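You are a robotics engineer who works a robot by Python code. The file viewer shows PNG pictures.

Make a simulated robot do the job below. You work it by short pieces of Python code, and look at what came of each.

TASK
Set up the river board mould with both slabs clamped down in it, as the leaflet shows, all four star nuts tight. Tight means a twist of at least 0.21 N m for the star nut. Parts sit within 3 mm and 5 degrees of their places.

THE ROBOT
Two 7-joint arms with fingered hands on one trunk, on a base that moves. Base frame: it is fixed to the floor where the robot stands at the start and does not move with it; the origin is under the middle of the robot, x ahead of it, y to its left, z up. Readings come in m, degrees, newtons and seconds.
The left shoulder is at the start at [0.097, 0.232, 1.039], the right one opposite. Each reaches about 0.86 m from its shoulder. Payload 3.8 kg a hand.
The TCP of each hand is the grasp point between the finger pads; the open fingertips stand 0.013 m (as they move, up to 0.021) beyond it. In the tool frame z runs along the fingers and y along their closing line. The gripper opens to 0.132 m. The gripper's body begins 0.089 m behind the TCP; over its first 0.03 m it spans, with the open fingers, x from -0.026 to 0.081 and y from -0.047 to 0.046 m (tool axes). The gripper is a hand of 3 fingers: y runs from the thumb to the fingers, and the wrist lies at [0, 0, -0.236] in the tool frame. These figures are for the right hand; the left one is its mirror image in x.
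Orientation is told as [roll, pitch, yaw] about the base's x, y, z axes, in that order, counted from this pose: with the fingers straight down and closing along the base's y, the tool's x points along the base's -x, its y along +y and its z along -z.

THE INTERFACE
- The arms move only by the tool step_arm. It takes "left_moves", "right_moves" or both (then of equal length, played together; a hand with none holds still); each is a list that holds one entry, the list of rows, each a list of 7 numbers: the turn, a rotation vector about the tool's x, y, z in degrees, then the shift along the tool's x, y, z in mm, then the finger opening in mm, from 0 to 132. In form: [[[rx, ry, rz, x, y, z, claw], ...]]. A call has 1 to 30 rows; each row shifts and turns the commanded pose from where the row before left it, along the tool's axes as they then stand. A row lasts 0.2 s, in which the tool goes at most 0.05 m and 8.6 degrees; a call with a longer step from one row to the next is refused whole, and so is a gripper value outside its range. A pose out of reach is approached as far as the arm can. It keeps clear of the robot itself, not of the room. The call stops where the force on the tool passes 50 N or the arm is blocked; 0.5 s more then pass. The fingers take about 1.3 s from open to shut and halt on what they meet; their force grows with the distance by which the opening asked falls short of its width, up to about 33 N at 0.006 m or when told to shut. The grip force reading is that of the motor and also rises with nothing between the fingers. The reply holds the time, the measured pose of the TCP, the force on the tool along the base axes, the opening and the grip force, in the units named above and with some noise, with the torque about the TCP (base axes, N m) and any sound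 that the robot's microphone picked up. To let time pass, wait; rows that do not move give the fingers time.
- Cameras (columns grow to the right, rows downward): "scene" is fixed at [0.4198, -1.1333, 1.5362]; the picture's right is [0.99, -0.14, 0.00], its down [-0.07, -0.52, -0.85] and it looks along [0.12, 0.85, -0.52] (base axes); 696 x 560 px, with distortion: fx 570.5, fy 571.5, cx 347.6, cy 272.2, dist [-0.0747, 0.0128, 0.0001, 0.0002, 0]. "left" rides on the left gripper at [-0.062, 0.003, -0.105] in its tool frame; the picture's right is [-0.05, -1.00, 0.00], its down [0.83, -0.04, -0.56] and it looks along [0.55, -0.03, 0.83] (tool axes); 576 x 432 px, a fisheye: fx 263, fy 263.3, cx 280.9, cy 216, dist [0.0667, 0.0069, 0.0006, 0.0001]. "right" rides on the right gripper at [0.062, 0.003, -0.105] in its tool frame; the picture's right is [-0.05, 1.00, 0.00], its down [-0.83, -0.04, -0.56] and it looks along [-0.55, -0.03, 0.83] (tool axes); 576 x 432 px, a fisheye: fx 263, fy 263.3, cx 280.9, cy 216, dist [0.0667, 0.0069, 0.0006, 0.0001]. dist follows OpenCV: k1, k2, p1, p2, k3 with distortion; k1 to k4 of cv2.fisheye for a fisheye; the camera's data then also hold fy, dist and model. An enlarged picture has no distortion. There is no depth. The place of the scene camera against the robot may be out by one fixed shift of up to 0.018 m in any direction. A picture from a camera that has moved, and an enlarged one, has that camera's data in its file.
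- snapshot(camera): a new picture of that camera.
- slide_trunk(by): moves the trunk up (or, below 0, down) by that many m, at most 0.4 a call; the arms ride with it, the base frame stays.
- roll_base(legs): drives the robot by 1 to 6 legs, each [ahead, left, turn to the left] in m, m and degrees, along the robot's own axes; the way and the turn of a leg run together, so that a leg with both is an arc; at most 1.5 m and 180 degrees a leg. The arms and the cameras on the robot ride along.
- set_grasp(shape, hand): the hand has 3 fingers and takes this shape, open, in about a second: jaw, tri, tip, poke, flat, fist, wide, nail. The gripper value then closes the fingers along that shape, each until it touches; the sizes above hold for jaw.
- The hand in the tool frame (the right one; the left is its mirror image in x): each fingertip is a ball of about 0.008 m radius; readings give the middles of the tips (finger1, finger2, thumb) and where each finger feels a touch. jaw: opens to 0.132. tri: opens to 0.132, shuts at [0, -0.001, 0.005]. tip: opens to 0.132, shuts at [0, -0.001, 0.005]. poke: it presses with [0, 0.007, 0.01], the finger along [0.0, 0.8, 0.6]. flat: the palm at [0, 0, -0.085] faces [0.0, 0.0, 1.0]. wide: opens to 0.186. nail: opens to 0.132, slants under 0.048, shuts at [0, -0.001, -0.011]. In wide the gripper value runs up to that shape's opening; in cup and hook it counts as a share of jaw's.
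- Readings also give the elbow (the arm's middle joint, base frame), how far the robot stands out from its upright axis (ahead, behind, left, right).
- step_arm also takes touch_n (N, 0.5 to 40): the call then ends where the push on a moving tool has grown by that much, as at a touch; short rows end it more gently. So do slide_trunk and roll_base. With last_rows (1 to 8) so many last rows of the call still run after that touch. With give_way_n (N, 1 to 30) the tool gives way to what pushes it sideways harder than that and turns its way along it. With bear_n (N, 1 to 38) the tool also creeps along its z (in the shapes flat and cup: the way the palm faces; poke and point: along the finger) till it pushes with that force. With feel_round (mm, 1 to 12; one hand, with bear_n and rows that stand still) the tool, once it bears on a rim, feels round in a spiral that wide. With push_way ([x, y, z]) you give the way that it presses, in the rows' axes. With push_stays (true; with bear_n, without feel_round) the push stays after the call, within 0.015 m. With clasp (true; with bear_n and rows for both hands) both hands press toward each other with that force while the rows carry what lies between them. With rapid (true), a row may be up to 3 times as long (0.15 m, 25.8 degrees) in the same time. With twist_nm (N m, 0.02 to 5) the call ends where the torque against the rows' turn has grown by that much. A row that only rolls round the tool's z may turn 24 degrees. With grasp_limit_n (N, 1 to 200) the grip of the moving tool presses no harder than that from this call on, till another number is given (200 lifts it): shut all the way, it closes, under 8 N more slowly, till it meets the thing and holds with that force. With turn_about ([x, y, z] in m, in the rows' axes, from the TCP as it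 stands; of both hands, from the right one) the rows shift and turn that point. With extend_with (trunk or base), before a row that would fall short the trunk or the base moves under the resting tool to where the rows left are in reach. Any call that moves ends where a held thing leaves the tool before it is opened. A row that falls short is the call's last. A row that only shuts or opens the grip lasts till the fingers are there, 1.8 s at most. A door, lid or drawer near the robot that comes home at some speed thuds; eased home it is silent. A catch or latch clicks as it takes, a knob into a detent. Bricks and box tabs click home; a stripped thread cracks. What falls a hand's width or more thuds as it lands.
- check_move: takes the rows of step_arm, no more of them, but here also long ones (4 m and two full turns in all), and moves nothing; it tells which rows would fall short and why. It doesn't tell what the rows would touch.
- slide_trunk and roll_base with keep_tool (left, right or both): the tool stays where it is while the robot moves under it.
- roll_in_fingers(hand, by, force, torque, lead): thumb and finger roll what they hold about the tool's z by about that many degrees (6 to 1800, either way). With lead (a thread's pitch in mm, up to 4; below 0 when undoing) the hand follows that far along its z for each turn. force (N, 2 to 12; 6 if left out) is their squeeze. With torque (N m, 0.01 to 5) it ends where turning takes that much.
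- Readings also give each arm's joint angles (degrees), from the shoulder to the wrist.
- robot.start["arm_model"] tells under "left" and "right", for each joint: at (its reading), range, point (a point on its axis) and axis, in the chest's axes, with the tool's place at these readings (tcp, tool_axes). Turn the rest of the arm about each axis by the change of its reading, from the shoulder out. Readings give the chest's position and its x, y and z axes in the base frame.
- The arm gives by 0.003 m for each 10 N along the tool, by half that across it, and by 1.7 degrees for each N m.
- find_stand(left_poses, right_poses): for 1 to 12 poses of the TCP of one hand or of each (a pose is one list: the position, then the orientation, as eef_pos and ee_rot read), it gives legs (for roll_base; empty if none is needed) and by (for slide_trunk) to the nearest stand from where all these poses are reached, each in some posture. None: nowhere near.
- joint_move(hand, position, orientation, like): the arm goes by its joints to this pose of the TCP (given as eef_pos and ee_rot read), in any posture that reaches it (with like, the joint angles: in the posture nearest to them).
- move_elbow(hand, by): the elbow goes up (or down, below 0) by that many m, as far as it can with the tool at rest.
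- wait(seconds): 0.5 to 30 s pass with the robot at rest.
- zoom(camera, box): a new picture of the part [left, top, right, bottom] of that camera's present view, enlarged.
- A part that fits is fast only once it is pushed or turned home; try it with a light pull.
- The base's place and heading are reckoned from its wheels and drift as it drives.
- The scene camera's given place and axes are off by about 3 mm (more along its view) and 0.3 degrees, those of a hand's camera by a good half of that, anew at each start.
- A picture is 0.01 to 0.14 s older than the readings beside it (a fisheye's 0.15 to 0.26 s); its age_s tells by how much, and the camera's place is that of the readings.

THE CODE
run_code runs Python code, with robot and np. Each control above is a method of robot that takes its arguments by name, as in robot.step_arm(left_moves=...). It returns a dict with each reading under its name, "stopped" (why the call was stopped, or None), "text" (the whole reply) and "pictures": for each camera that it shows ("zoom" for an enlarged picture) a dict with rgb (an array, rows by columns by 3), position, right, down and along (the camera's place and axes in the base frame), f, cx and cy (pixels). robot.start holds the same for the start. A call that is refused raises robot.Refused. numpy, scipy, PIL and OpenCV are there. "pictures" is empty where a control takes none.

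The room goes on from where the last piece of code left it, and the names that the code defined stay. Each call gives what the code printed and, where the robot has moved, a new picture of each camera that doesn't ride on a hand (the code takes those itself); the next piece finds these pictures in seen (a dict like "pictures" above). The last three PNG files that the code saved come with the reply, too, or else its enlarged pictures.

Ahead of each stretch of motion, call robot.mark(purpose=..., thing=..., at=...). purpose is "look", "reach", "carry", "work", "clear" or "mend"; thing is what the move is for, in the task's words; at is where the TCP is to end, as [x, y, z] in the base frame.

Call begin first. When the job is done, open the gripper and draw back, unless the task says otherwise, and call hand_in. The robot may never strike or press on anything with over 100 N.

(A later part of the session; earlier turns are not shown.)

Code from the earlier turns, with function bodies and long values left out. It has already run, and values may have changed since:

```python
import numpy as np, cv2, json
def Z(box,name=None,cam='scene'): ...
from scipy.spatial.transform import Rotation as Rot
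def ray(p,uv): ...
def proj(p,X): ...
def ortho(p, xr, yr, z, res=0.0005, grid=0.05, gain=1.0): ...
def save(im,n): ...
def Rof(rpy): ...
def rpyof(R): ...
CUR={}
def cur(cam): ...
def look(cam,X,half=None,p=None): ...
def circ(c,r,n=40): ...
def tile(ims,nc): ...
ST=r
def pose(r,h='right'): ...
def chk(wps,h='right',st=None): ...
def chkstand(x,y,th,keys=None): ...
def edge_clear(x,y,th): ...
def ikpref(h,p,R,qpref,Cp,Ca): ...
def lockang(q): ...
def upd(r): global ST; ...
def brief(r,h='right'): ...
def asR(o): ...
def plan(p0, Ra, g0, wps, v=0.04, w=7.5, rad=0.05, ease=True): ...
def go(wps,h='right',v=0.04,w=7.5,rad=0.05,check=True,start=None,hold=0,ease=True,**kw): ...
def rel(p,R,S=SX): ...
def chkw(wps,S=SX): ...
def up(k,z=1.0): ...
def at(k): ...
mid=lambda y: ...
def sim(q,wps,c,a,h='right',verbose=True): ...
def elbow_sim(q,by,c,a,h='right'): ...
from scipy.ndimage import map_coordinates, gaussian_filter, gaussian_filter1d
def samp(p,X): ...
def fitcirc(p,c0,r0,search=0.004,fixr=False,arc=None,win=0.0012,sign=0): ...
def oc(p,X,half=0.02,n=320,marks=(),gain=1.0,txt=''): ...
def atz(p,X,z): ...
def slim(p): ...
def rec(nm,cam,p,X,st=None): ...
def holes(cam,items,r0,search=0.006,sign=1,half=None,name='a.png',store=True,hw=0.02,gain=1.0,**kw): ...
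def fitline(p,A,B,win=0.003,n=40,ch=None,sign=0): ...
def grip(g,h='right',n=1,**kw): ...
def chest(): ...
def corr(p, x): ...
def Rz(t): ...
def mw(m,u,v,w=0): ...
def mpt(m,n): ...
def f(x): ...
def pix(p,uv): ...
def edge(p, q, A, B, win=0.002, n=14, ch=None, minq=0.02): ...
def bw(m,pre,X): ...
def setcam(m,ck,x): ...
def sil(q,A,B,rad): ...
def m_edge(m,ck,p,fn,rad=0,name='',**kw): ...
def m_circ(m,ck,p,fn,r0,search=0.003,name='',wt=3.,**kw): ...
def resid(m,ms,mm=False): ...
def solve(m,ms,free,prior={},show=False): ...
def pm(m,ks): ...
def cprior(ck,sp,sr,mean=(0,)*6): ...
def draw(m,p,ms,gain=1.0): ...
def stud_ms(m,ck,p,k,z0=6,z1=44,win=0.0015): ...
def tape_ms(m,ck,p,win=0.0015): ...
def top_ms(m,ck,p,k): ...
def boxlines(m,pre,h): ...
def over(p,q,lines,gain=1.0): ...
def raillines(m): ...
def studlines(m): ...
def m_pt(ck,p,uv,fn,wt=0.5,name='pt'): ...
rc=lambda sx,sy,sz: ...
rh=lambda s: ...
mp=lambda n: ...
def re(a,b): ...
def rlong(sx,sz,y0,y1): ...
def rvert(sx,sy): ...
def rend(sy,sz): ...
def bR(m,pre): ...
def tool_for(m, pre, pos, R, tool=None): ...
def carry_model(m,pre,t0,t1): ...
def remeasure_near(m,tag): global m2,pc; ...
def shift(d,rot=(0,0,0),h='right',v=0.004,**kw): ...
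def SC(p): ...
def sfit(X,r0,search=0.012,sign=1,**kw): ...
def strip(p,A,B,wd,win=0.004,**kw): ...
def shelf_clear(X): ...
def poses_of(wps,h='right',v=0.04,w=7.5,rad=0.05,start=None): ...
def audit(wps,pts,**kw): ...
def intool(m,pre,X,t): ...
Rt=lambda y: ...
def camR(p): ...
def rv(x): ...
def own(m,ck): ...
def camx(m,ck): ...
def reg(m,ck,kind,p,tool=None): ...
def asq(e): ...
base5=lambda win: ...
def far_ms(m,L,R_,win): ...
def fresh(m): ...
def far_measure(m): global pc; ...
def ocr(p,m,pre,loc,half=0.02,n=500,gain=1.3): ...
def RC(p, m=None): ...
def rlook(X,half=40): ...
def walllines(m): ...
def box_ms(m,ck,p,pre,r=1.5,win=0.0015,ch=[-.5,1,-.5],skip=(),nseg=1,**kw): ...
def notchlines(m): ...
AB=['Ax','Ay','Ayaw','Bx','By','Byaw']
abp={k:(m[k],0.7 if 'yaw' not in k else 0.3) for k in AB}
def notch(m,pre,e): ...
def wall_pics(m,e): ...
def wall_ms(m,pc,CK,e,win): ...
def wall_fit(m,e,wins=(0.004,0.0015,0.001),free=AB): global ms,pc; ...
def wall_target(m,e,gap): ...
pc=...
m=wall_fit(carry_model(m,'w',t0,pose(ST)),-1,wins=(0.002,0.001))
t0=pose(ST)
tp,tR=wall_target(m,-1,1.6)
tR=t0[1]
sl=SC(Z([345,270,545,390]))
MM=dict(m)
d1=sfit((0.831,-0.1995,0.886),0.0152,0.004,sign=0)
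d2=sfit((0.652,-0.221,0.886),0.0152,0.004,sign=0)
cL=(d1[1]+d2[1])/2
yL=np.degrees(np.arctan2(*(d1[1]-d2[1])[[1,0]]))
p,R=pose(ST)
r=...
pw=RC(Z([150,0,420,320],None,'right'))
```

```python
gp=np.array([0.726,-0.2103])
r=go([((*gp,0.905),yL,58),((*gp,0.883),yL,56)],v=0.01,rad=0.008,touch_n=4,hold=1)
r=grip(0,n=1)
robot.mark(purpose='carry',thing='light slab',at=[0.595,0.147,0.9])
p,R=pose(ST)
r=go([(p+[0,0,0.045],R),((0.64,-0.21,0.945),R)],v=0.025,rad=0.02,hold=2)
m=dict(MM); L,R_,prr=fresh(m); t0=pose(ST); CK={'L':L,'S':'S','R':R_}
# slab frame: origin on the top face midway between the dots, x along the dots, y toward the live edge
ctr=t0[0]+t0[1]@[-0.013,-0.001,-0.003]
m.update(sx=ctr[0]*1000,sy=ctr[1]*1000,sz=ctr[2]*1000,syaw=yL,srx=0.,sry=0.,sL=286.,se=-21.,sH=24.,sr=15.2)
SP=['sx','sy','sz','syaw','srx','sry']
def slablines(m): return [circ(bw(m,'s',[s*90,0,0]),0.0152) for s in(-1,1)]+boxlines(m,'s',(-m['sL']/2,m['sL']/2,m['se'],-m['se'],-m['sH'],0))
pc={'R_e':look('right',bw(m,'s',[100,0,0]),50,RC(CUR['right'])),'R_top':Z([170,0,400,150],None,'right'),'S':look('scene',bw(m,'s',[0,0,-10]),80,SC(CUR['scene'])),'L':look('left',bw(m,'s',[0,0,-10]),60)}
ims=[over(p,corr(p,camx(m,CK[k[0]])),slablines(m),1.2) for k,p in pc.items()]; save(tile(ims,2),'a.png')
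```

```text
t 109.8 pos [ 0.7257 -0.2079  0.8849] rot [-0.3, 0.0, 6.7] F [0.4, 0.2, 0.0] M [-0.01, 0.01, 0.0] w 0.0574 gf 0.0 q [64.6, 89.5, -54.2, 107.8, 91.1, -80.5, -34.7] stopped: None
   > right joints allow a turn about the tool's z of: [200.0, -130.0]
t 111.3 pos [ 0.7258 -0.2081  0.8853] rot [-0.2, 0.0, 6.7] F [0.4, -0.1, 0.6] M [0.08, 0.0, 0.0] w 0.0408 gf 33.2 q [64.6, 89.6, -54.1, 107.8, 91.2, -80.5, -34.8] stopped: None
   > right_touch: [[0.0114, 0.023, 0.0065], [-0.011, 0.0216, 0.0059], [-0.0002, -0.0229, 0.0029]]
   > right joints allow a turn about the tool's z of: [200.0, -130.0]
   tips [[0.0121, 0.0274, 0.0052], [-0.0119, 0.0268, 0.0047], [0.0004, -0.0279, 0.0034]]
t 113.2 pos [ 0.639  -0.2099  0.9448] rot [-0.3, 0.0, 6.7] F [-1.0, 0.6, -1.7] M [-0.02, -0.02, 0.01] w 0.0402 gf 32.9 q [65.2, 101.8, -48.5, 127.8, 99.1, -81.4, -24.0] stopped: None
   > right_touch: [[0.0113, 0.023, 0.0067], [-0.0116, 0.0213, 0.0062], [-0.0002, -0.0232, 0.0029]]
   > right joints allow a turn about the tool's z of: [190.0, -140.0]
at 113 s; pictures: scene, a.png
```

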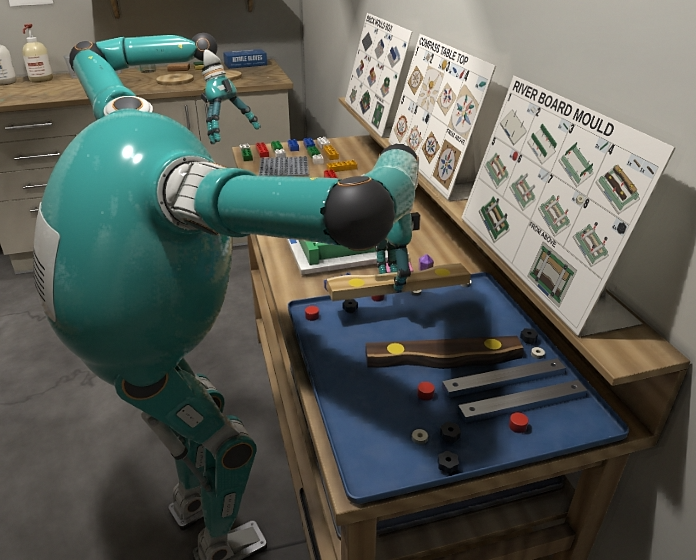

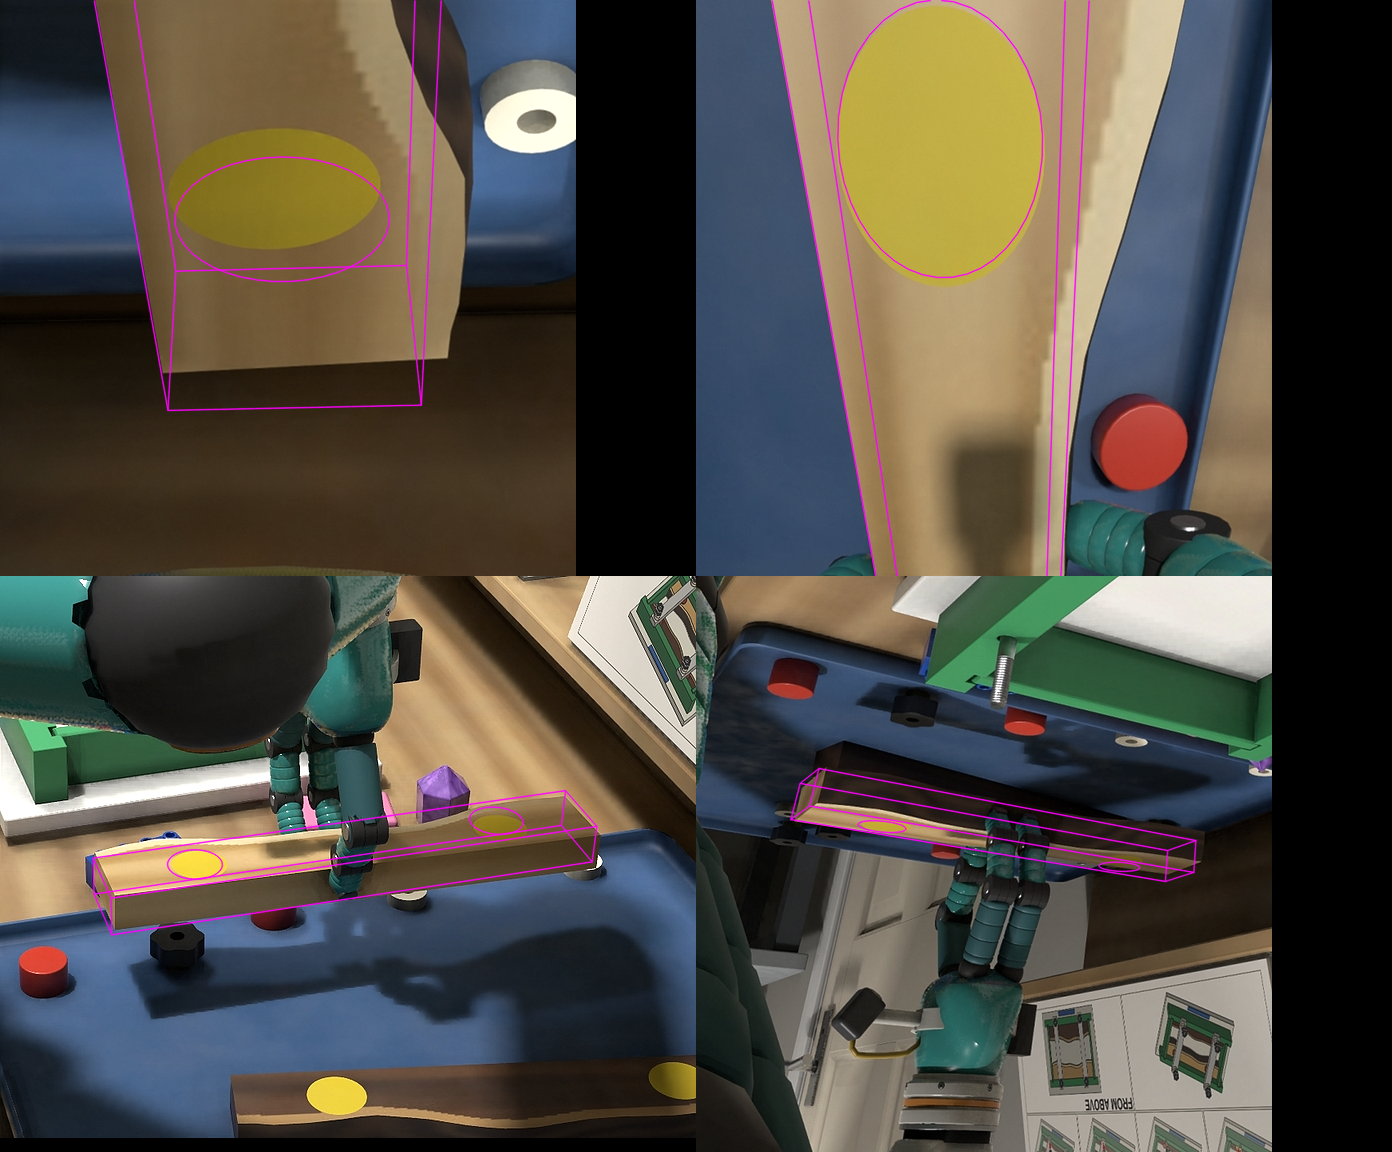

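```python
def resid(m,ms,mm=False):
    out=[]; cache={}
    for e in ms:
        ck=e['ck']
        if ck not in cache: x=camx(m,ck); cache[ck]=(np.array(x[:3])/1000,Rot.from_rotvec(x[3:],degrees=True).as_matrix())
        C=e['p']['position']+cache[ck][0]; d=e['rays']@cache[ck][1].T
        if e['kind']=='l':
            A,B=e['fn'](m); nn=np.cross(B-A,d); nn/=np.linalg.norm(nn,axis=1,keepdims=True); r=nn@(A-C)+e['rad']; dist=np.linalg.norm((A+B)/2-C); w=e.get('wt',1)*2/np.sqrt(len(r))
        elif e['kind']=='c':
            c,Rm,rad=e['fn'](m); n_=Rm[:,2]; X=C+d*(((c-C)@n_)/(d@n_))[:,None]; u=X-c; u/=np.linalg.norm(u,axis=1,keepdims=True)
            nn=np.cross(np.cross(n_,u),d); nn/=np.linalg.norm(nn,axis=1,keepdims=True); nn*=np.sign((nn*u).sum(1))[:,None]
            r=-((c+rad*u-C)*nn).sum(1); dist=np.linalg.norm(c-C); w=e.get('wt',1)*4/np.sqrt(len(r))
        else:
            A=e['fn'](m); v=np.cross(d[0],A-C); e1=np.cross(d[0],[0.01,0.02,1]); e1/=np.linalg.norm(e1); r=np.array([v@e1,v@np.cross(d[0],e1)]); dist=np.linalg.norm(A-C); w=e['wt']
        out.append(r*1000 if mm else r*w/(0.00012+0.5*dist/min(e['p']['f'],3500 if e['ck'][0]=='S' else 1700)))
    return out
def c3(c,Rm,rad,an): return c+rad*(np.outer(np.cos(an),Rm[:,0])+np.outer(np.sin(an),Rm[:,1]))
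def m_ring(m,ck,p,fn,win=0.001,ch=None,sign=0,name='',n=36,arc=None,minq=0.02,wt=1):
    q=corr(p,camx(m,ck)); c,Rm,rad=fn(m); H,W=p['rgb'].shape[:2]
    an=np.radians(np.linspace(0,360,n,endpoint=False) if arc is None else np.linspace(*arc,n))
    uv=proj(q,c3(c,Rm,rad,an)); tg=proj(q,c3(c,Rm,rad,an+0.01))-uv; tg/=np.linalg.norm(tg,axis=1,keepdims=True); nn=np.stack([-tg[:,1],tg[:,0]],1)
    nn*=np.sign(((uv-proj(q,c))*nn).sum(1))[:,None]
    dep=(c-q['position'])@q['along']
    if dep<0.02: return []
    wp=max(3,win*q['f']/dep); rr=np.arange(-wp,wp+.01,0.25); ok=(uv[:,0]>4)&(uv[:,0]<W-4)&(uv[:,1]>4)&(uv[:,1]<H-4)
    S_=np.log(pix(p,uv[:,None,None,:]+nn[:,None,None,:]*rr[None,:,None,None]+tg[:,None,None,:]*np.array([-1,0,1.])[None,None,:,None]).mean(2)+25)
    if ch is not None: S_=(S_@np.array(ch,float))[...,None]
    g=np.gradient(gaussian_filter1d(S_,2,axis=1),axis=1)*4; g=np.linalg.norm(g,axis=2) if sign==0 else np.maximum(sign*g.mean(2),0)
    k=np.argmax(g,1); ok&=(k>0)&(k<len(rr)-1)&(g[np.arange(n),k]>minq)
    if ok.sum()<6: return []
    o=(uv+nn*rr[k][:,None])[ok]
    return [dict(ck=ck,p=p,uv=o,rays=ray(p,o),fn=fn,kind='c',name=name,wt=wt)]
_draw0=draw
def draw(m,p,ms,gain=1.0):
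    im=_draw0(m,p,[e for e in ms if e['kind']!='c'],gain)
    for e in ms:
        if e['p'] is p and e['kind']=='c':
            q=corr(p,camx(m,e['ck'])); cv2.polylines(im,[np.round(np.clip(proj(q,c3(*e['fn'](m),np.linspace(0,6.2832,60))),-2e4,2e4)*16).astype(np.int32)],False,(255,0,255),1,cv2.LINE_AA,4)
            for u in e['uv']: cv2.circle(im,tuple(int(round(x*16)) for x in u),20,(255,255,0),-1,cv2.LINE_AA,4)
    return im
YEL=[0.3,0.7,-1]
def sdot(s): return lambda m:(bw(m,'s',[s*90,0,0]),bR(m,'s'),m['sr']/1000)
def sl(a,b): return lambda m:(bw(m,'s',a(m)),bw(m,'s',b(m)))
def s_long(z,x0=-138,x1=138): return sl(lambda m:[x0,m['se'],-z*m['sH']],lambda m:[x1,m['se'],-z*m['sH']])
def s_end(s,z): return sl(lambda m:[s*m['sL']/2,m['se']*0.85,-z*m['sH']],lambda m:[s*m['sL']/2,-m['se']*0.55,-z*m['sH']])
def s_vert(s): return sl(lambda m:[s*m['sL']/2,m['se'],-2],lambda m:[s*m['sL']/2,m['se'],2-m['sH']])
def slab_ms(m,pc,CK,win):
    ms=[]
    for k,p in pc.items():
        ck=CK[k[0]]; q=corr(p,camx(m,ck)); Cl=bR(m,'s').T@(q['position']-bw(m,'s',[0,0,0]))*1000
        for s in(-1,1):
            ms+=m_ring(m,ck,p,sdot(s),win,YEL,-1,'dot%d'%s,minq=0.015)
            ms+=m_edge(m,ck,p,s_end(s,0),0,'e%d'%s,win=win,n=8)
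        ms+=m_edge(m,ck,p,s_long(0),0,'top',win=win,n=24)
        if (Cl[1]-m['se'])*np.sign(m['se'])>30:
            ms+=m_edge(m,ck,p,s_long(1),0,'bot',win=win,n=24)
            for s in(-1,1): ms+=m_edge(m,ck,p,s_vert(s),0,'v%d'%s,win=win,n=6)
    return ms
m['sry']=2.0; m['sz']-=1
pw_={**prr,**cprior('S',1.5,.02,own(m,'S'))}
for win in (0.004,0.002,0.001):
    ms=slab_ms(m,pc,CK,win); m=solve(m,ms,SP+(['sL','se','sH','sr'] if win<0.003 else []),pw_,win<0.002); pm(m,SP+['sL','se','sH','sr'])
save(tile([draw(m,p,ms,1.2) for p in pc.values()],2),'a.png')
mS=dict(m); setcam(mS,'S',own(MM,'S')); tS=t0; print('in tool',intool(m,'s',[0,0,0],t0))
```

```text
sx=652.99(0.38)  sy=-209.71(0.38)  sz=945.23(0.39)  syaw=6.67(0.08)  srx=-1.75(0.25)  sry=1.44(0.05)  sL=286.00(0.00)  se=-21.00(0.00)  sH=24.00(0.00)  sr=15.20(0.00)
sx=653.13(0.38)  sy=-209.66(0.38)  sz=945.05(0.39)  syaw=6.64(0.08)  srx=-1.91(0.24)  sry=1.41(0.05)  sL=286.24(0.32)  se=-21.06(0.10)  sH=22.13(0.27)  sr=15.41(0.04)
R22:dot1 0.22| R22:e1 -0.16| R22:top -0.00| R22:dot-1 0.55| R22:top 0.04| S:dot-1 1.05| S:e-1 -0.14| S:dot1 1.28| S:e1 0.00| S:top 0.15| S:bot 0.01| S:v-1 0.01| S:v1 0.05| L22:dot-1 1.69| L22:e-1 -0.17| L22:dot1 1.29| L22:e1 0.07| L22:top 0.00|
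sx=653.12(0.38)  sy=-209.65(0.38)  sz=945.05(0.39)  syaw=6.65(0.08)  srx=-1.90(0.24)  sry=1.41(0.05)  sL=286.24(0.32)  se=-21.06(0.10)  sH=21.96(0.27)  sr=15.41(0.04)
in tool [-0.0141 -0.0014 -0.0002]
at 113 s; pictures: a.png
```

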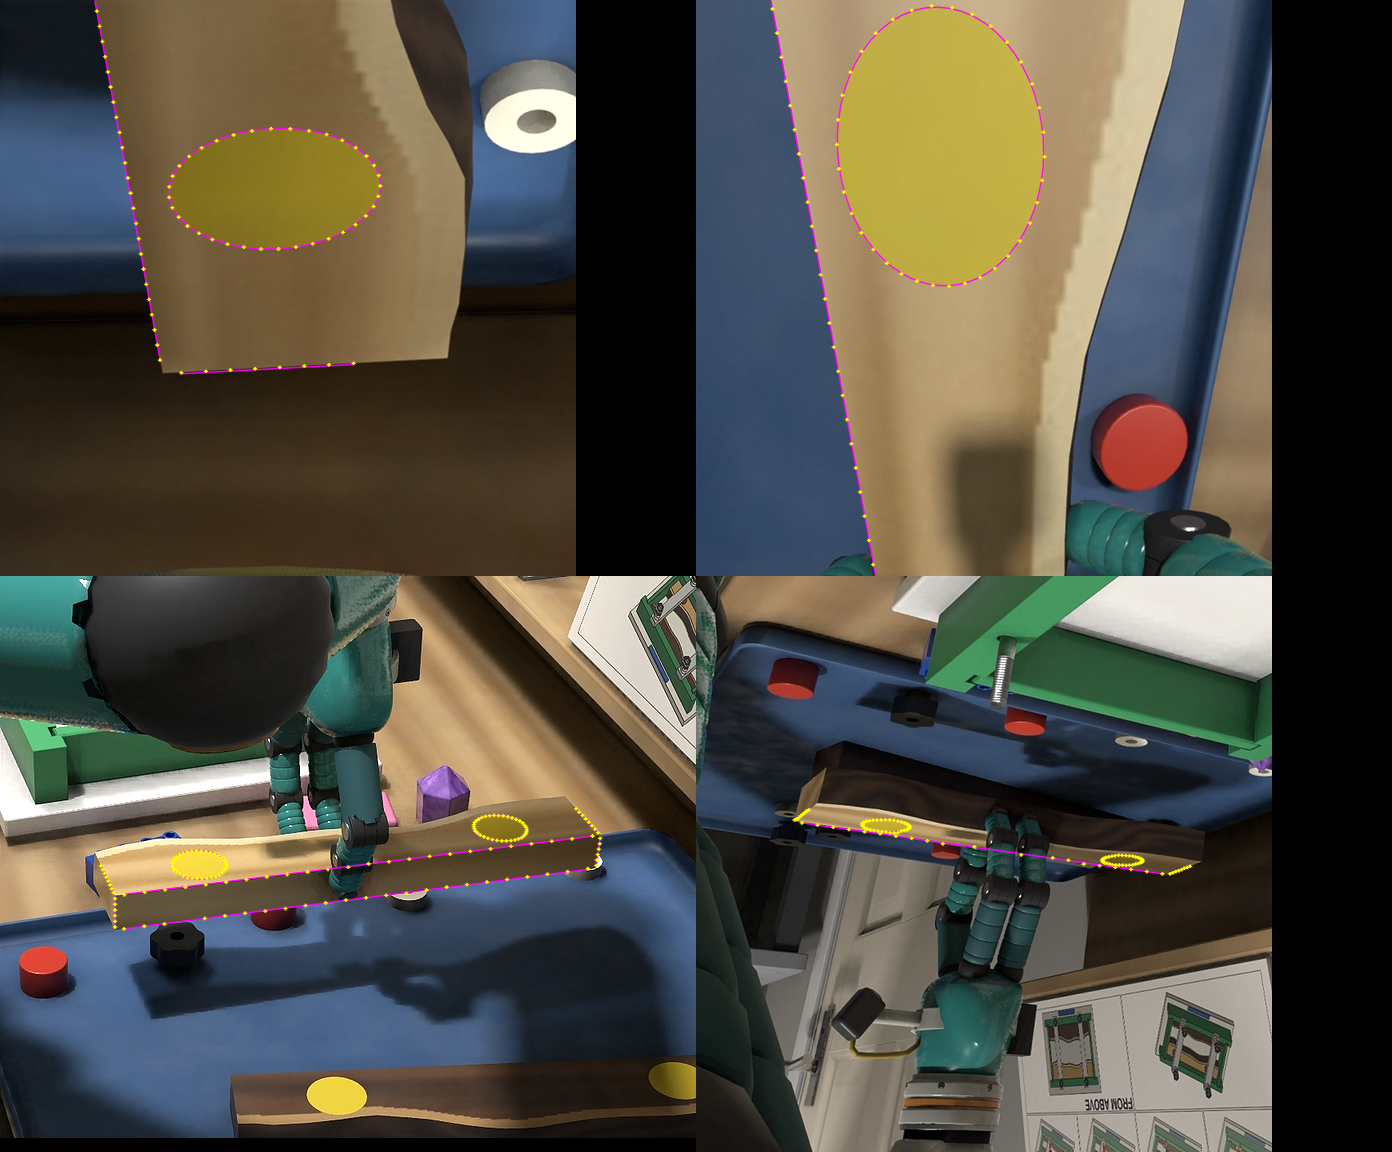

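```python
mS.update(sL=286.,sH=22.,se=-21.,sr=15.4)
tp,tR=tool_for(mS,'s',mw(mS,27,0,66),Rz(mS['yaw']+90),tS); print(tp,rpyof(tR))
Rt=lambda y:Rz(y-rpyof(tR)[2])@tR
wps=[((0.615,-0.16,0.99),Rt(25)),((0.60,0.05,0.995),Rt(80)),(tp+[0,0,0.045],tR),(tp,tR)]
pts=intool(mS,'s',[(-143,-21,-22),(-143,35,-22),(143,35,0),(143,-21,-22)],tS)
audit(wps,pts,v=0.035,rad=[0.04,0.06,0.02])
```

```text
[0.5977 0.1463 0.9455] [ 1.6016 -1.4096 97.9656]
  tcp [ 0.634 -0.199  0.954] yaw 11 shelf 0.048 ends [ 0.511 -0.246  0.936] [ 0.792 -0.193  0.93 ]
  tcp [ 0.625 -0.181  0.971] yaw 18 shelf 0.048 ends [ 0.509 -0.241  0.951] [ 0.781 -0.155  0.948]
  tcp [ 0.618 -0.16   0.983] yaw 25 shelf 0.048 ends [ 0.51  -0.234  0.962] [ 0.77  -0.115  0.962]
  tcp [ 0.614 -0.135  0.99 ] yaw 32 shelf 0.050 ends [ 0.515 -0.222  0.968] [ 0.759 -0.072  0.968]
  tcp [ 0.611 -0.108  0.991] yaw 39 shelf 0.055 ends [ 0.525 -0.206  0.97 ] [ 0.748 -0.027  0.97 ]
  tcp [ 0.609 -0.081  0.992] yaw 46 shelf 0.063 ends [ 0.535 -0.189  0.97 ] [0.735 0.016 0.97 ]
  tcp [ 0.607 -0.054  0.993] yaw 53 shelf 0.072 ends [ 0.547 -0.17   0.971] [0.72  0.057 0.971]
  tcp [ 0.606 -0.027  0.993] yaw 60 shelf 0.083 ends [ 0.56  -0.15   0.972] [0.704 0.097 0.972]
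  tcp [0.603 0.002 0.994] yaw 67 shelf 0.096 ends [ 0.573 -0.126  0.972] [0.686 0.137 0.972]
  tcp [0.602 0.033 0.994] yaw 74 shelf 0.110 ends [ 0.587 -0.097  0.973] [0.667 0.178 0.973]
  tcp [0.6   0.062 0.994] yaw 81 shelf 0.125 ends [ 0.602 -0.069  0.972] [0.647 0.214 0.972]
  tcp [0.599 0.09  0.993] yaw 87 shelf 0.139 ends [ 0.615 -0.04   0.972] [0.63  0.245 0.972]
  tcp [0.598 0.12  0.992] yaw 93 shelf 0.153 ends [ 0.628 -0.007  0.97 ] [0.612 0.279 0.97 ]
  tcp [0.598 0.144 0.981] yaw 98 shelf 0.159 ends [0.638 0.02  0.96 ] [0.598 0.303 0.96 ]
  tcp [0.598 0.146 0.957] yaw 98 shelf 0.165 ends [0.638 0.022 0.936] [0.598 0.305 0.936]
  tcp [0.598 0.146 0.945] yaw 98 shelf 0.169 ends [0.638 0.022 0.924] [0.598 0.305 0.924]
at 113 s; pictures: none, as the robot has not moved
```

```python
r=go(wps,v=0.035,rad=[0.04,0.06,0.02],hold=2)
m=carry_model(mS,'s',tS,pose(ST))
for pre,s in (('C',-1),('D',1)):
    o=mw(m,0.3,s*149.8,39.6)*1000; m.update({pre+'x':o[0],pre+'y':o[1],pre+'z':o[2],pre+'yaw':m['yaw'],pre+'rx':0.,pre+'ry':0.,pre+'L':178.6,pre+'W':12.,pre+'H':39.6})
CD=['Cx','Cy','Cyaw','Dx','Dy','Dyaw']; cdp={k:(m[k],0.8 if 'yaw' not in k else 0.4) for k in CD}
def slab_fit(m,wins=(0.003,0.0015,0.001)):
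    global pc,ms
    L,R_,prr=fresh(m); CK={'L':L,'S':'S','R':R_}; prr.update(cprior(R_,1.,.12)); rc_=RC(CUR['right']); sc_=SC(CUR['scene'])
    pc={'R_e':look('right',bw(m,'s',[115,0,-5]),62,rc_),'R_top':Z([140,0,430,150],None,'right'),'L_a':look('left',bw(m,'s',[130,0,-15]),55),'L_b':look('left',bw(m,'s',[-120,0,-15]),45),
        'S':look('scene',bw(m,'s',[-110,0,-20]),55,sc_),'L_t':look('left',mw(m,-110,0,20),55),'R_l':Z([20,0,200,160],None,'right'),'R_r':Z([380,0,560,160],None,'right')}
    for win in wins:
        ms=slab_ms(m,{k:pc[k] for k in('R_e','R_top','L_a','L_b','S')},CK,win); w2=min(win,0.0015)
        for k,p in pc.items():
            ck=CK[k[0]]
            if k in('R_e','L_a'): ms+=box_ms(m,ck,p,'D',win=w2)
            if k in('S','L_b','R_top'): ms+=box_ms(m,ck,p,'C',win=w2)
            if k in('L_t','S','R_r','R_top'): ms+=box_ms(m,ck,p,'A',r=0.5,win=w2)
            if k in('L_a','S','R_l','R_top'): ms+=box_ms(m,ck,p,'B',r=0.5,win=w2)
        ms+=tape_ms(m,L,pc['L_t'])+stud_ms(m,L,pc['L_t'],'NL',50,70)+stud_ms(m,R_,pc['R_l'],'FR',50,70)+stud_ms(m,R_,pc['R_r'],'NR',50,70)
        m=solve(m,ms,SP,{**prr,**cdp,**abp},win==wins[-1])
    pm(m,SP+CD+AB); pm(m,prr)
    for pre,s in(('C',-1),('D',1)):
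        for y in (-21,30):
            X=bw(m,'s',[s*143,y*np.sign(-m['se']),-22]); l=bR(m,pre).T@(X-bw(m,pre,[0,0,0]))*1000; print(pre,'corner: gap to wall %.2f  height %.2f'%(-s*l[1]-6,l[2]))
    ims=[draw(m,p,ms,1.2) for p in pc.values()]; save(tile(ims[:4],2),'a.png'); save(tile(ims[4:],2),'b.png')
    return m
m=slab_fit(m)
```

```text
t 116.9 pos [0.5999 0.1469 0.9435] rot [1.4, -1.4, 98.0] F [0.7, 0.5, -0.9] M [-0.04, -0.03, -0.02] w 0.0401 gf 33.6 q [95.2, 36.1, -61.2, 91.0, 86.2, -97.8, -87.7] stopped: None
   > right_touch: [[0.0108, 0.023, 0.0056], [-0.0118, 0.021, 0.0054], [0.0003, -0.0226, 0.0033]]
   > right joints allow a turn about the tool's z of: [260.0, -80.0]
R23:dot1 0.44| R23:e1 -0.04| R23:top 0.01| R23:dot-1 0.52| R23:top 0.12| L23:dot1 0.73| L23:e1 0.19| L23:top 0.09| L23:e-1 0.87| L23:top -0.11| S:dot-1 2.06| S:e-1 -0.24| S:top -0.22| R23:x-- -0.15| R23:x++ 0.24| R23:y++ 0.07| R23:x-- -0.01| R23:x-+ -0.15| R23:x+- 0.01| L23:x-+ -0.17| L23:x+- 0.23| L23:y++ -0.09| L23:x-+ -0.22| L23:x+- 0.08| L23:y+- -0.09| L23:z+- -0.08| L23:x-+ 0.34| L23:x+- 0.16| S:x-- -0.45| S:x++ 0.12| S:y++ 0.06| S:x-+ -0.23| S:x+- 0.13| S:y-- 0.11| S:z-- 0.53| S:x-+ 0.00| S:x+- 0.20| S:y-- 0.12| S:z-- 0.11| L23:x-+ -0.09| L23:x+- 0.09| L23:y-+ -0.08| L23:z-+ 0.08| R23:x-+ -0.07| R23:x+- 0.11| R23:x-- -0.21| R23:x++ -0.11| L23:t0 0.05| L23:t1 0.03| L23:tR -0.14| L23:tL -0.11| L23:NL+ 0.27| L23:NL- -0.18| R23:FR+ 0.13| R23:FR- -0.14| R23:NR+ 0.43| R23:NR- 0.10|
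sx=599.72(0.13)  sy=160.01(0.10)  sz=943.70(0.08)  syaw=97.98(0.05)  srx=-0.42(0.25)  sry=0.97(0.04)  Cx=592.50(0.21)  Cy=8.07(0.22)  Cyaw=8.22(0.22)  Dx=550.99(0.22)  Dy=304.22(0.17)  Dyaw=8.05(0.14)  Ax=476.05(0.11)  Ay=143.04(0.26)  Ayaw=97.86(0.05)  Bx=665.29(0.15)  By=169.90(0.19)  Byaw=98.03(0.06)
L23.x=-0.27(0.28)  L23.y=-0.41(0.25)  L23.z=-0.31(0.33)  L23.a=0.01(0.03)  L23.b=0.10(0.04)  L23.c=0.11(0.03)  R23.x=0.38(0.13)  R23.y=-1.09(0.09)  R23.z=-0.17(0.12)  R23.a=0.10(0.05)  R23.b=-0.02(0.07)  R23.c=0.09(0.04)
C corner: gap to wall -0.09  height 4.67
C corner: gap to wall 0.12  height 4.30
D corner: gap to wall 1.03  height -0.17
D corner: gap to wall 0.97  height -0.54
at 117 s; pictures: scene, a.png, b.png
```

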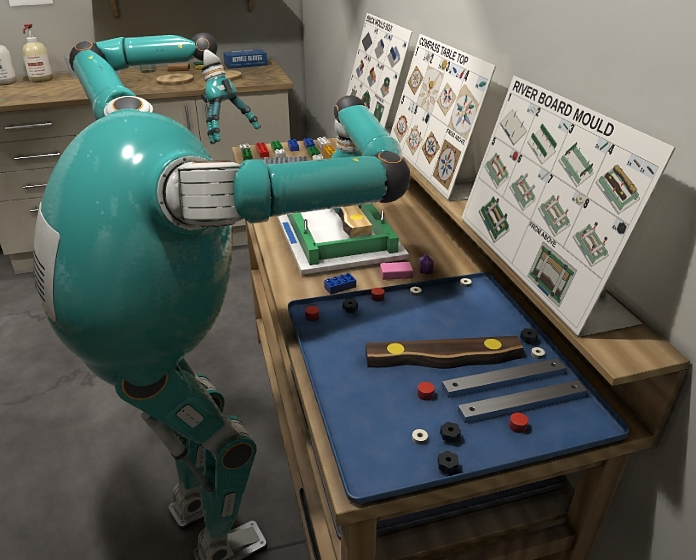

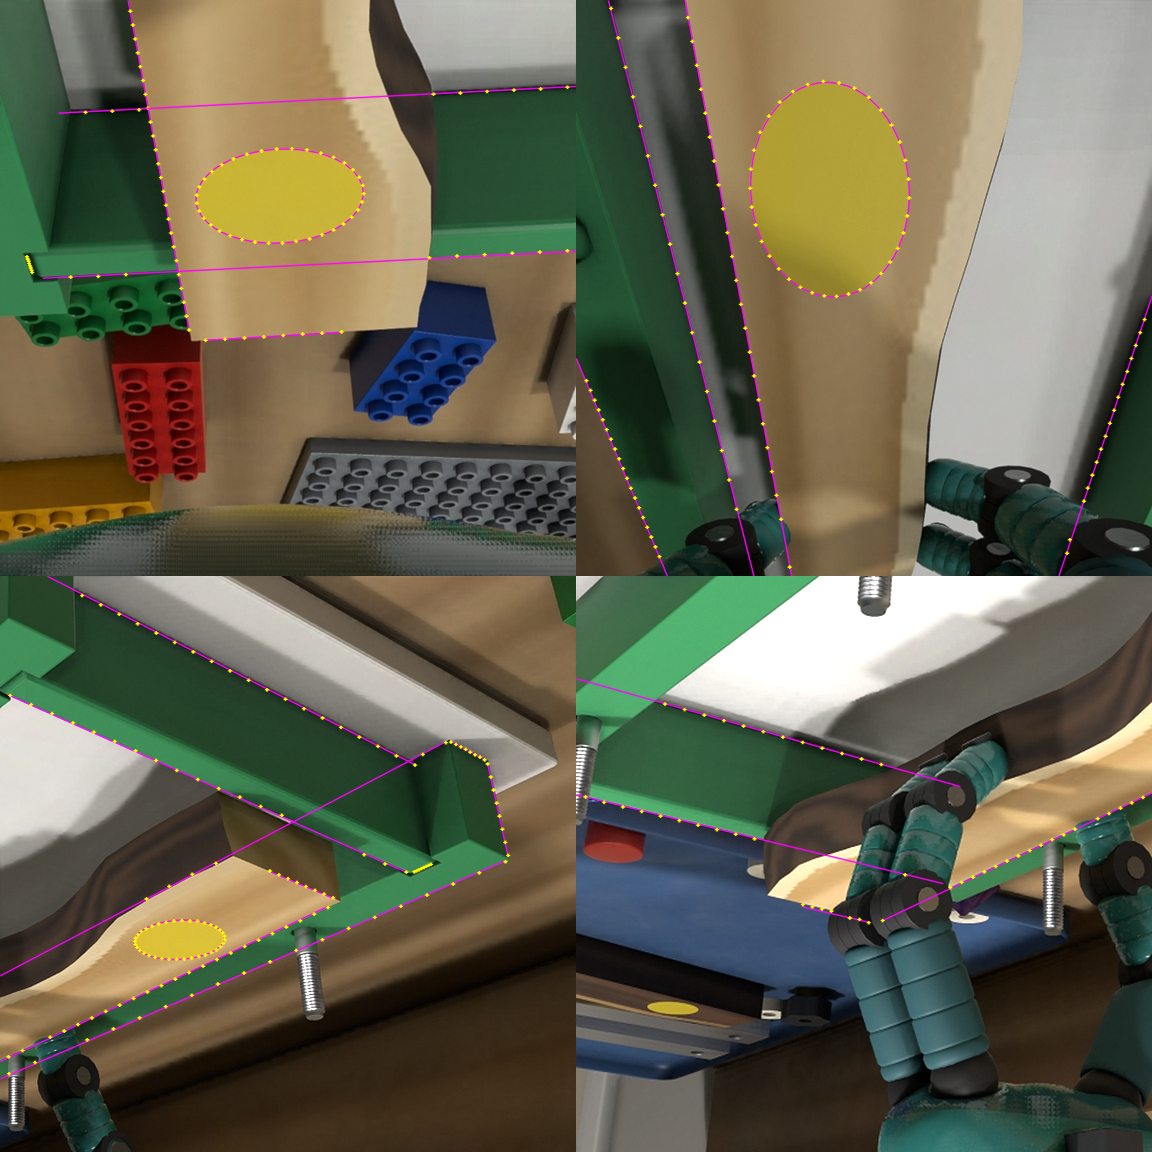

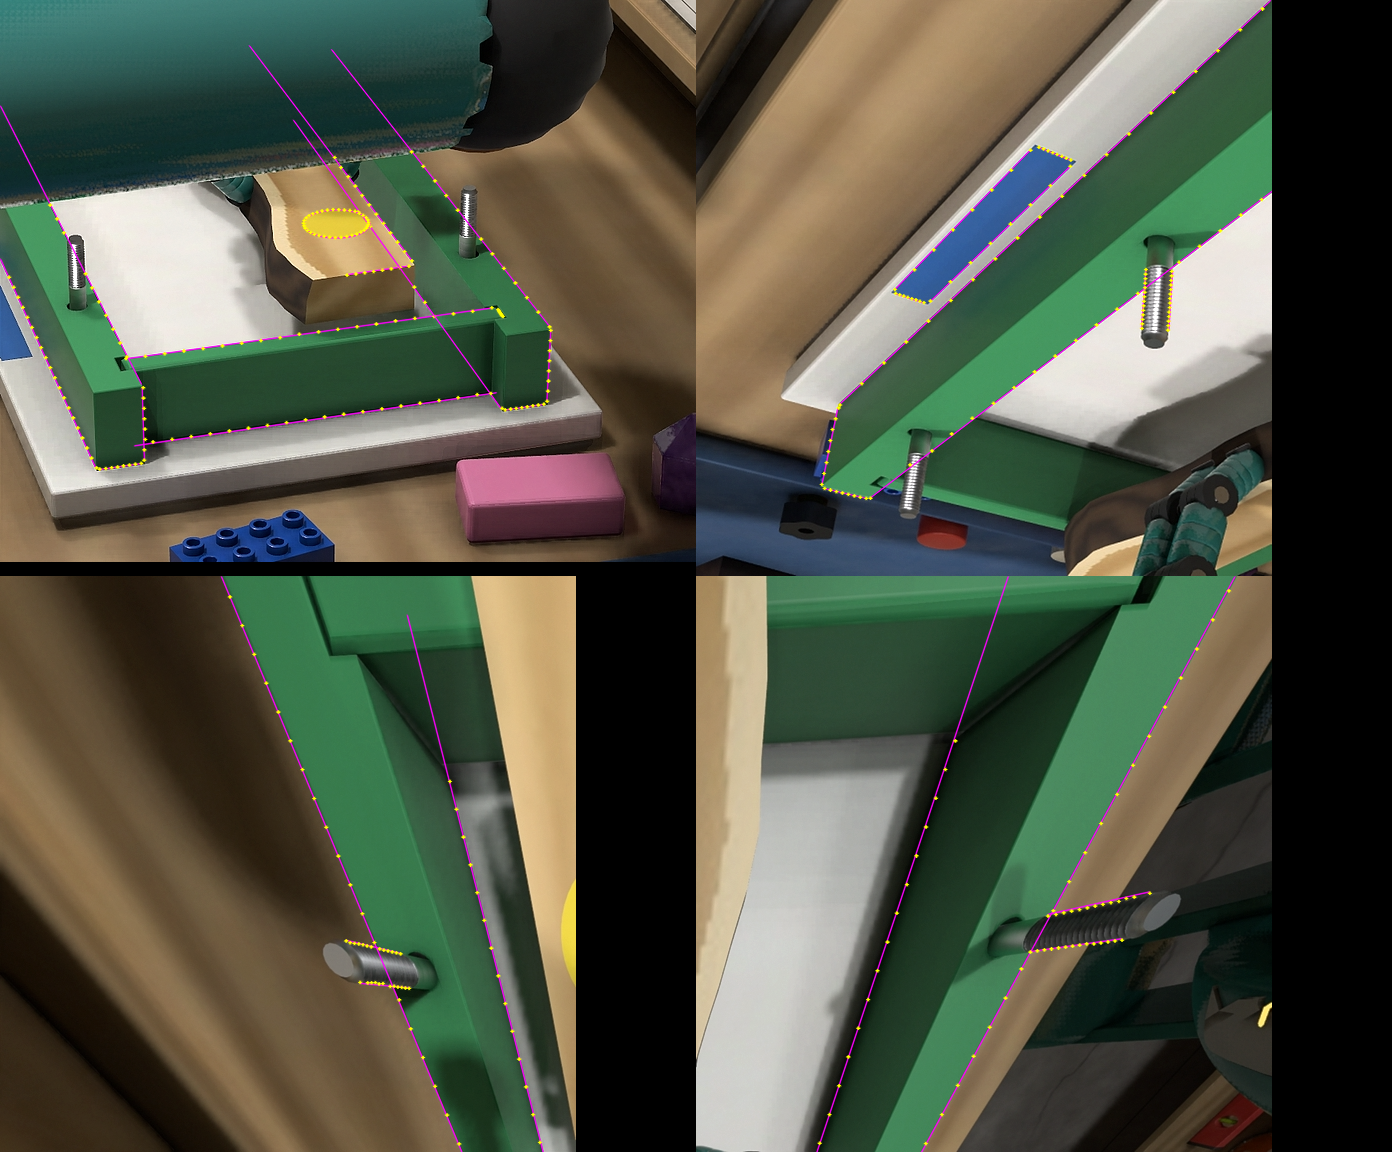

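```python
t0=pose(ST); o=bw(m,'s',[0,0,0])+Rz(m['yaw'])@[-0.0015,0.0005,0]
tp,tR=tool_for(m,'s',o+[0,0,-0.001],Rz(m['yaw']+90.1)); zend=tp[2]-(o[2]-0.001-mw(m,0,0,22)[2]); print(tp,zend)
r=go([(tp,tR),(tp+[0,0,-0.008],tR)],v=0.002,rad=0.0005,touch_n=4)
if not r['stopped']:
    p,R=pose(ST); r=go([(p+[0,0,zend-tp[2]+0.008-0.002],R)],v=0.005,touch_n=5,hold=1)
cur('left'); save(look('left',mw(m,30,40,25),75)['rgb'],'a.png'); save(cur('right')['rgb'],'b.png')
```

```text
[0.5984 0.1472 0.9423] 0.9016010108654836
t 118.7 pos [0.5961 0.1475 0.937 ] rot [1.8, -2.1, 97.9] F [0.0, -0.2, -2.1] M [0.01, 0.01, -0.01] w 0.0402 gf 33.1 q [94.1, 36.2, -61.3, 91.8, 85.8, -96.8, -87.4] stopped: None
   > right_touch: [[0.0104, 0.0217, 0.0058], [-0.0111, 0.0206, 0.0063], [0.0, -0.0231, 0.0032]]
   > right joints allow a turn about the tool's z of: [260.0, -80.0]
t 120.9 pos [0.5958 0.1454 0.9029] rot [1.9, -2.2, 98.1] F [0.3, -0.2, -0.6] M [-0.03, 0.09, 0.02] w 0.0402 gf 32.9 q [91.3, 35.7, -63.8, 91.7, 83.2, -93.4, -88.0] stopped: None
   > right_touch: [[0.0108, 0.0218, 0.006], [-0.011, 0.0208, 0.0062], [-0.0005, -0.0227, 0.0029]]
   > right joints allow a turn about the tool's z of: [260.0, -80.0]
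at 121 s; pictures: scene, a.png, b.png
```

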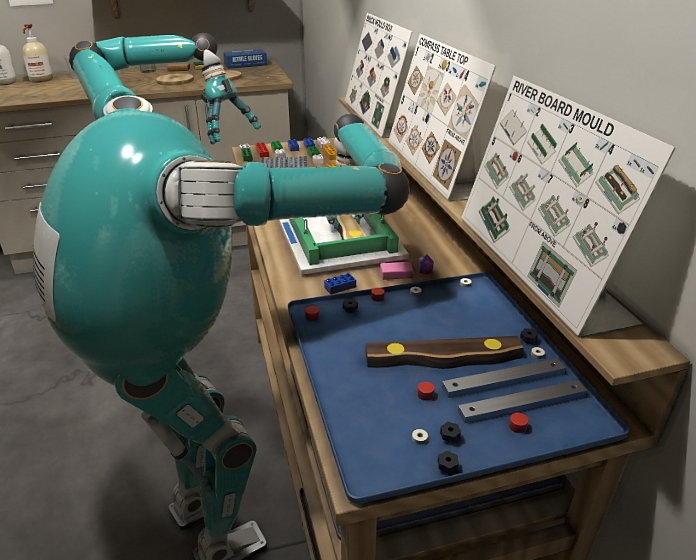

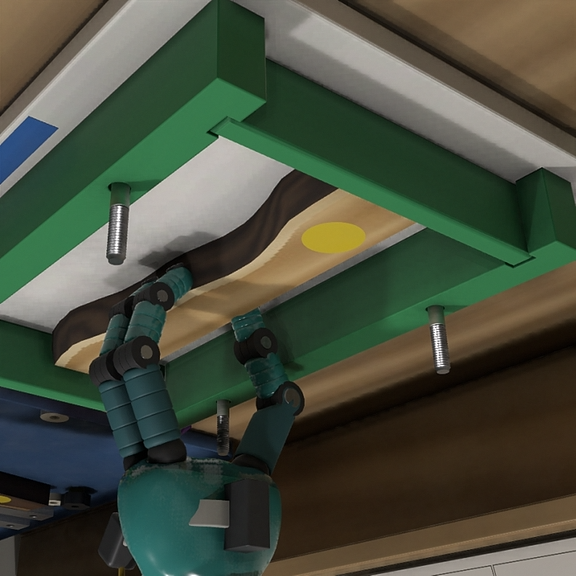

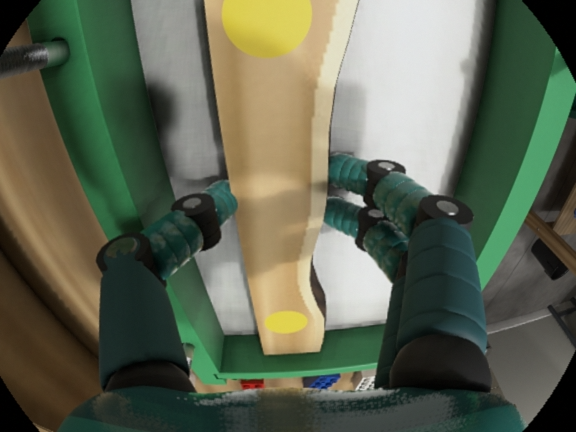

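```python
MM.update({k:m[k] for k in m if k[0] in 'ABCD' and '.' not in k})
def uvw(X): return Rz(MM['yaw']).T@(np.array(X)-mw(MM,0,0,0))*1000
Um=Rz(MM['yaw'])
grip(53); p,R=pose(ST); print(uvw(p)); Rv=Rof([0,0,98])
q=p+Um@[0.032,0.002,0]
robot.mark(purpose='work',thing='light slab',at=[float(x) for x in mw(MM,100,-12,19)])
r=go([(p+[0,0,0.044],Rv,53),(q+[0,0,0.046],Rv,120),(q+[0,0,0.03],Rv,120)],v=0.012,rad=0.012)
print(r['right_fingertips'])
r=go([(pose(ST)[0]+[0,0,-0.034],Rv,120)],v=0.008,touch_n=4)
print(uvw(pose(ST)[0])); save(cur('right')['rgb'],'b.png')
cur('left'); save(look('left',mw(m,50,0,25),75)['rgb'],'a.png')
```

```text
t 122.0 pos [0.5959 0.1452 0.9014] rot [1.8, -2.2, 98.1] F [0.2, -0.4, 1.1] M [-0.02, -0.01, 0.02] w 0.0533 gf 0.1 q [91.2, 35.7, -63.9, 91.7, 83.1, -93.3, -88.0] stopped: None
   > right joints allow a turn about the tool's z of: [260.0, -80.0]
   tips [[0.0126, 0.0337, 0.0055], [-0.0119, 0.0334, 0.0054], [-0.001, -0.0351, 0.0032]]
[ 23.6491 -14.8468  21.3874]
t 124.2 pos [0.628  0.1543 0.931 ] rot [0.0, -0.3, 98.2] F [0.2, -0.3, 0.4] M [-0.02, 0.02, -0.01] w 0.1193 gf 0.1 q [95.4, 34.4, -63.1, 84.2, 83.8, -96.8, -93.0] stopped: None
   > right joints allow a turn about the tool's z of: [270.0, -80.0]
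[[0.0122, 0.0668, 0.0059], [-0.012, 0.0662, 0.0053], [-0.0002, -0.0692, 0.0044]]
t 126.0 pos [0.6271 0.1533 0.8973] rot [0.1, 0.1, 97.8] F [0.0, 0.7, -0.7] M [0.01, -0.01, 0.01] w 0.1199 gf 0.1 q [92.6, 33.3, -64.7, 83.5, 81.2, -94.4, -93.2] stopped: None
   > right joints allow a turn about the tool's z of: [270.0, -80.0]
[ 55.6701 -11.1447  17.2874]
at 126 s; pictures: scene, b.png, a.png
```

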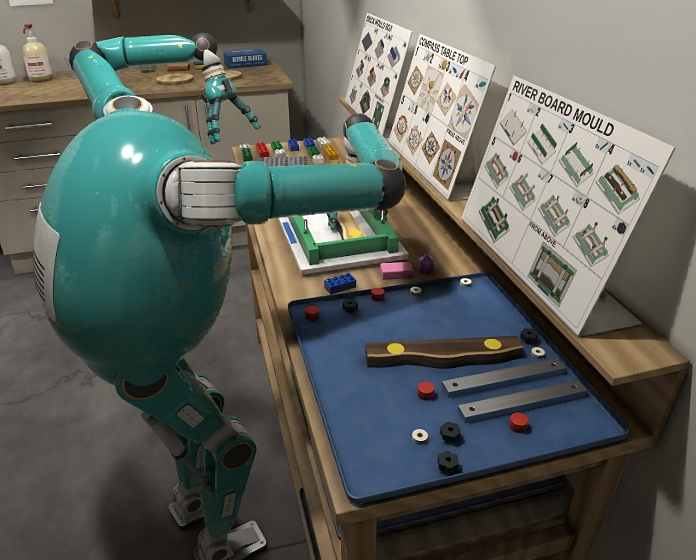

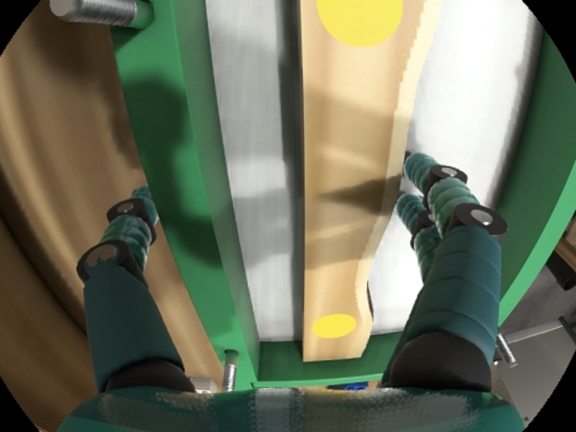

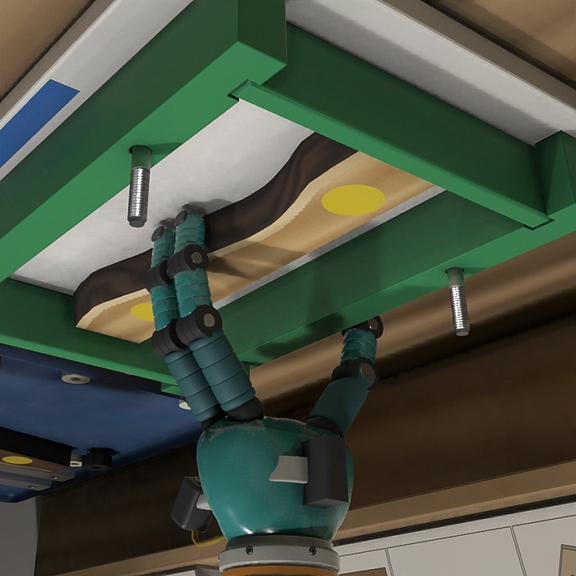

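```python
p,R=pose(ST)
r=go([(p+Um@[0.05,0.002,0],R)],v=0.004,touch_n=5,hold=1)
print(uvw(pose(ST)[0])); save(cur('right')['rgb'],'b.png')
def flat_slab(m,u,flip=False):
    o=mw(m,u,0,22)*1000; m=dict(m); m.update(sx=o[0],sy=o[1],sz=o[2],syaw=m['yaw']+90,srx=0.,sry=0.); return m
def slab_check(m,wins=(0.004,0.0015)):
    global pc,ms
    L,R_,prr=fresh(m); CK={'L':L,'S':'S','R':R_}; prr.update(cprior(R_,1.,.12)); rc_=RC(CUR['right'])
    pc={'R_e':look('right',bw(m,'s',[105,0,0]),55,rc_),'R_top':look('right',bw(m,'s',[-75,0,0]),80,rc_),'L_a':look('left',bw(m,'s',[90,0,0]),55),'L_t':look('left',mw(m,-110,0,20),55),'S':look('scene',bw(m,'s',[-70,0,0]),55,SC(CUR['scene']))}
    for win in wins:
        ms=[]
        for k in('R_e','R_top','L_a','S'):
            for s in(-1,1): ms+=m_ring(m,CK[k[0]],pc[k],sdot(s),win,YEL,-1,'dot%d'%s,minq=0.03)
        ms+=tape_ms(m,L,pc['L_t'])+stud_ms(m,L,pc['L_t'],'NL',50,70)
        m=solve(m,ms,['sx','sy','syaw'],prr)
    pm(m,SP); pm(m,prr)
    print('dots uv',uvw(bw(m,'s',[-90,0,0])),uvw(bw(m,'s',[90,0,0])))
    ims=[draw(m,p,ms,1.2) for p in pc.values()]; save(tile([ims[i] for i in(0,1,2,4)],2),'a.png')
    return m
m=slab_check(flat_slab(m,63.5))
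```

```text
t 129.5 pos [0.6728 0.1613 0.8961] rot [0.4, 0.0, 98.1] F [-4.2, -1.1, -0.5] M [-0.03, 0.02, -0.04] w 0.1213 gf 0.0 q [94.1, 31.2, -64.5, 71.4, 81.0, -93.6, -102.9] stopped: stopped in row 15 (right hand): the force on the tool changed by as much as was asked; the commanded pose now lies on the row's line, as far along as the tool got
   > right_touch: [[0.0111, 0.0642, 0.0051], [-0.01, 0.0617, 0.0055], -]
   > right joints allow a turn about the tool's z of: [280.0, -70.0]
   > stopped in row 15 (right hand): the force on the tool changed by as much as was asked; the commanded pose now lies on the row's line, as far along as the tool got
[102.0376  -9.5492  16.0874]
sx=633.61(0.18)  sy=165.62(0.20)  sz=902.01(0.00)  syaw=98.04(0.09)  srx=0.00(0.00)  sry=0.00(0.00)
L24.x=-0.45(0.37)  L24.y=0.00(0.36)  L24.z=-0.15(0.41)  L24.a=-0.02(0.04)  L24.b=0.11(0.05)  L24.c=0.05(0.04)  R24.x=0.58(0.20)  R24.y=1.66(0.23)  R24.z=0.24(0.19)  R24.a=0.10(0.09)  R24.b=-0.01(0.12)  R24.c=0.02(0.09)
dots uv [ 63.9555 -89.8428  22.    ] [63.6869 90.157  22.    ]
at 130 s; pictures: scene, b.png, a.png
```

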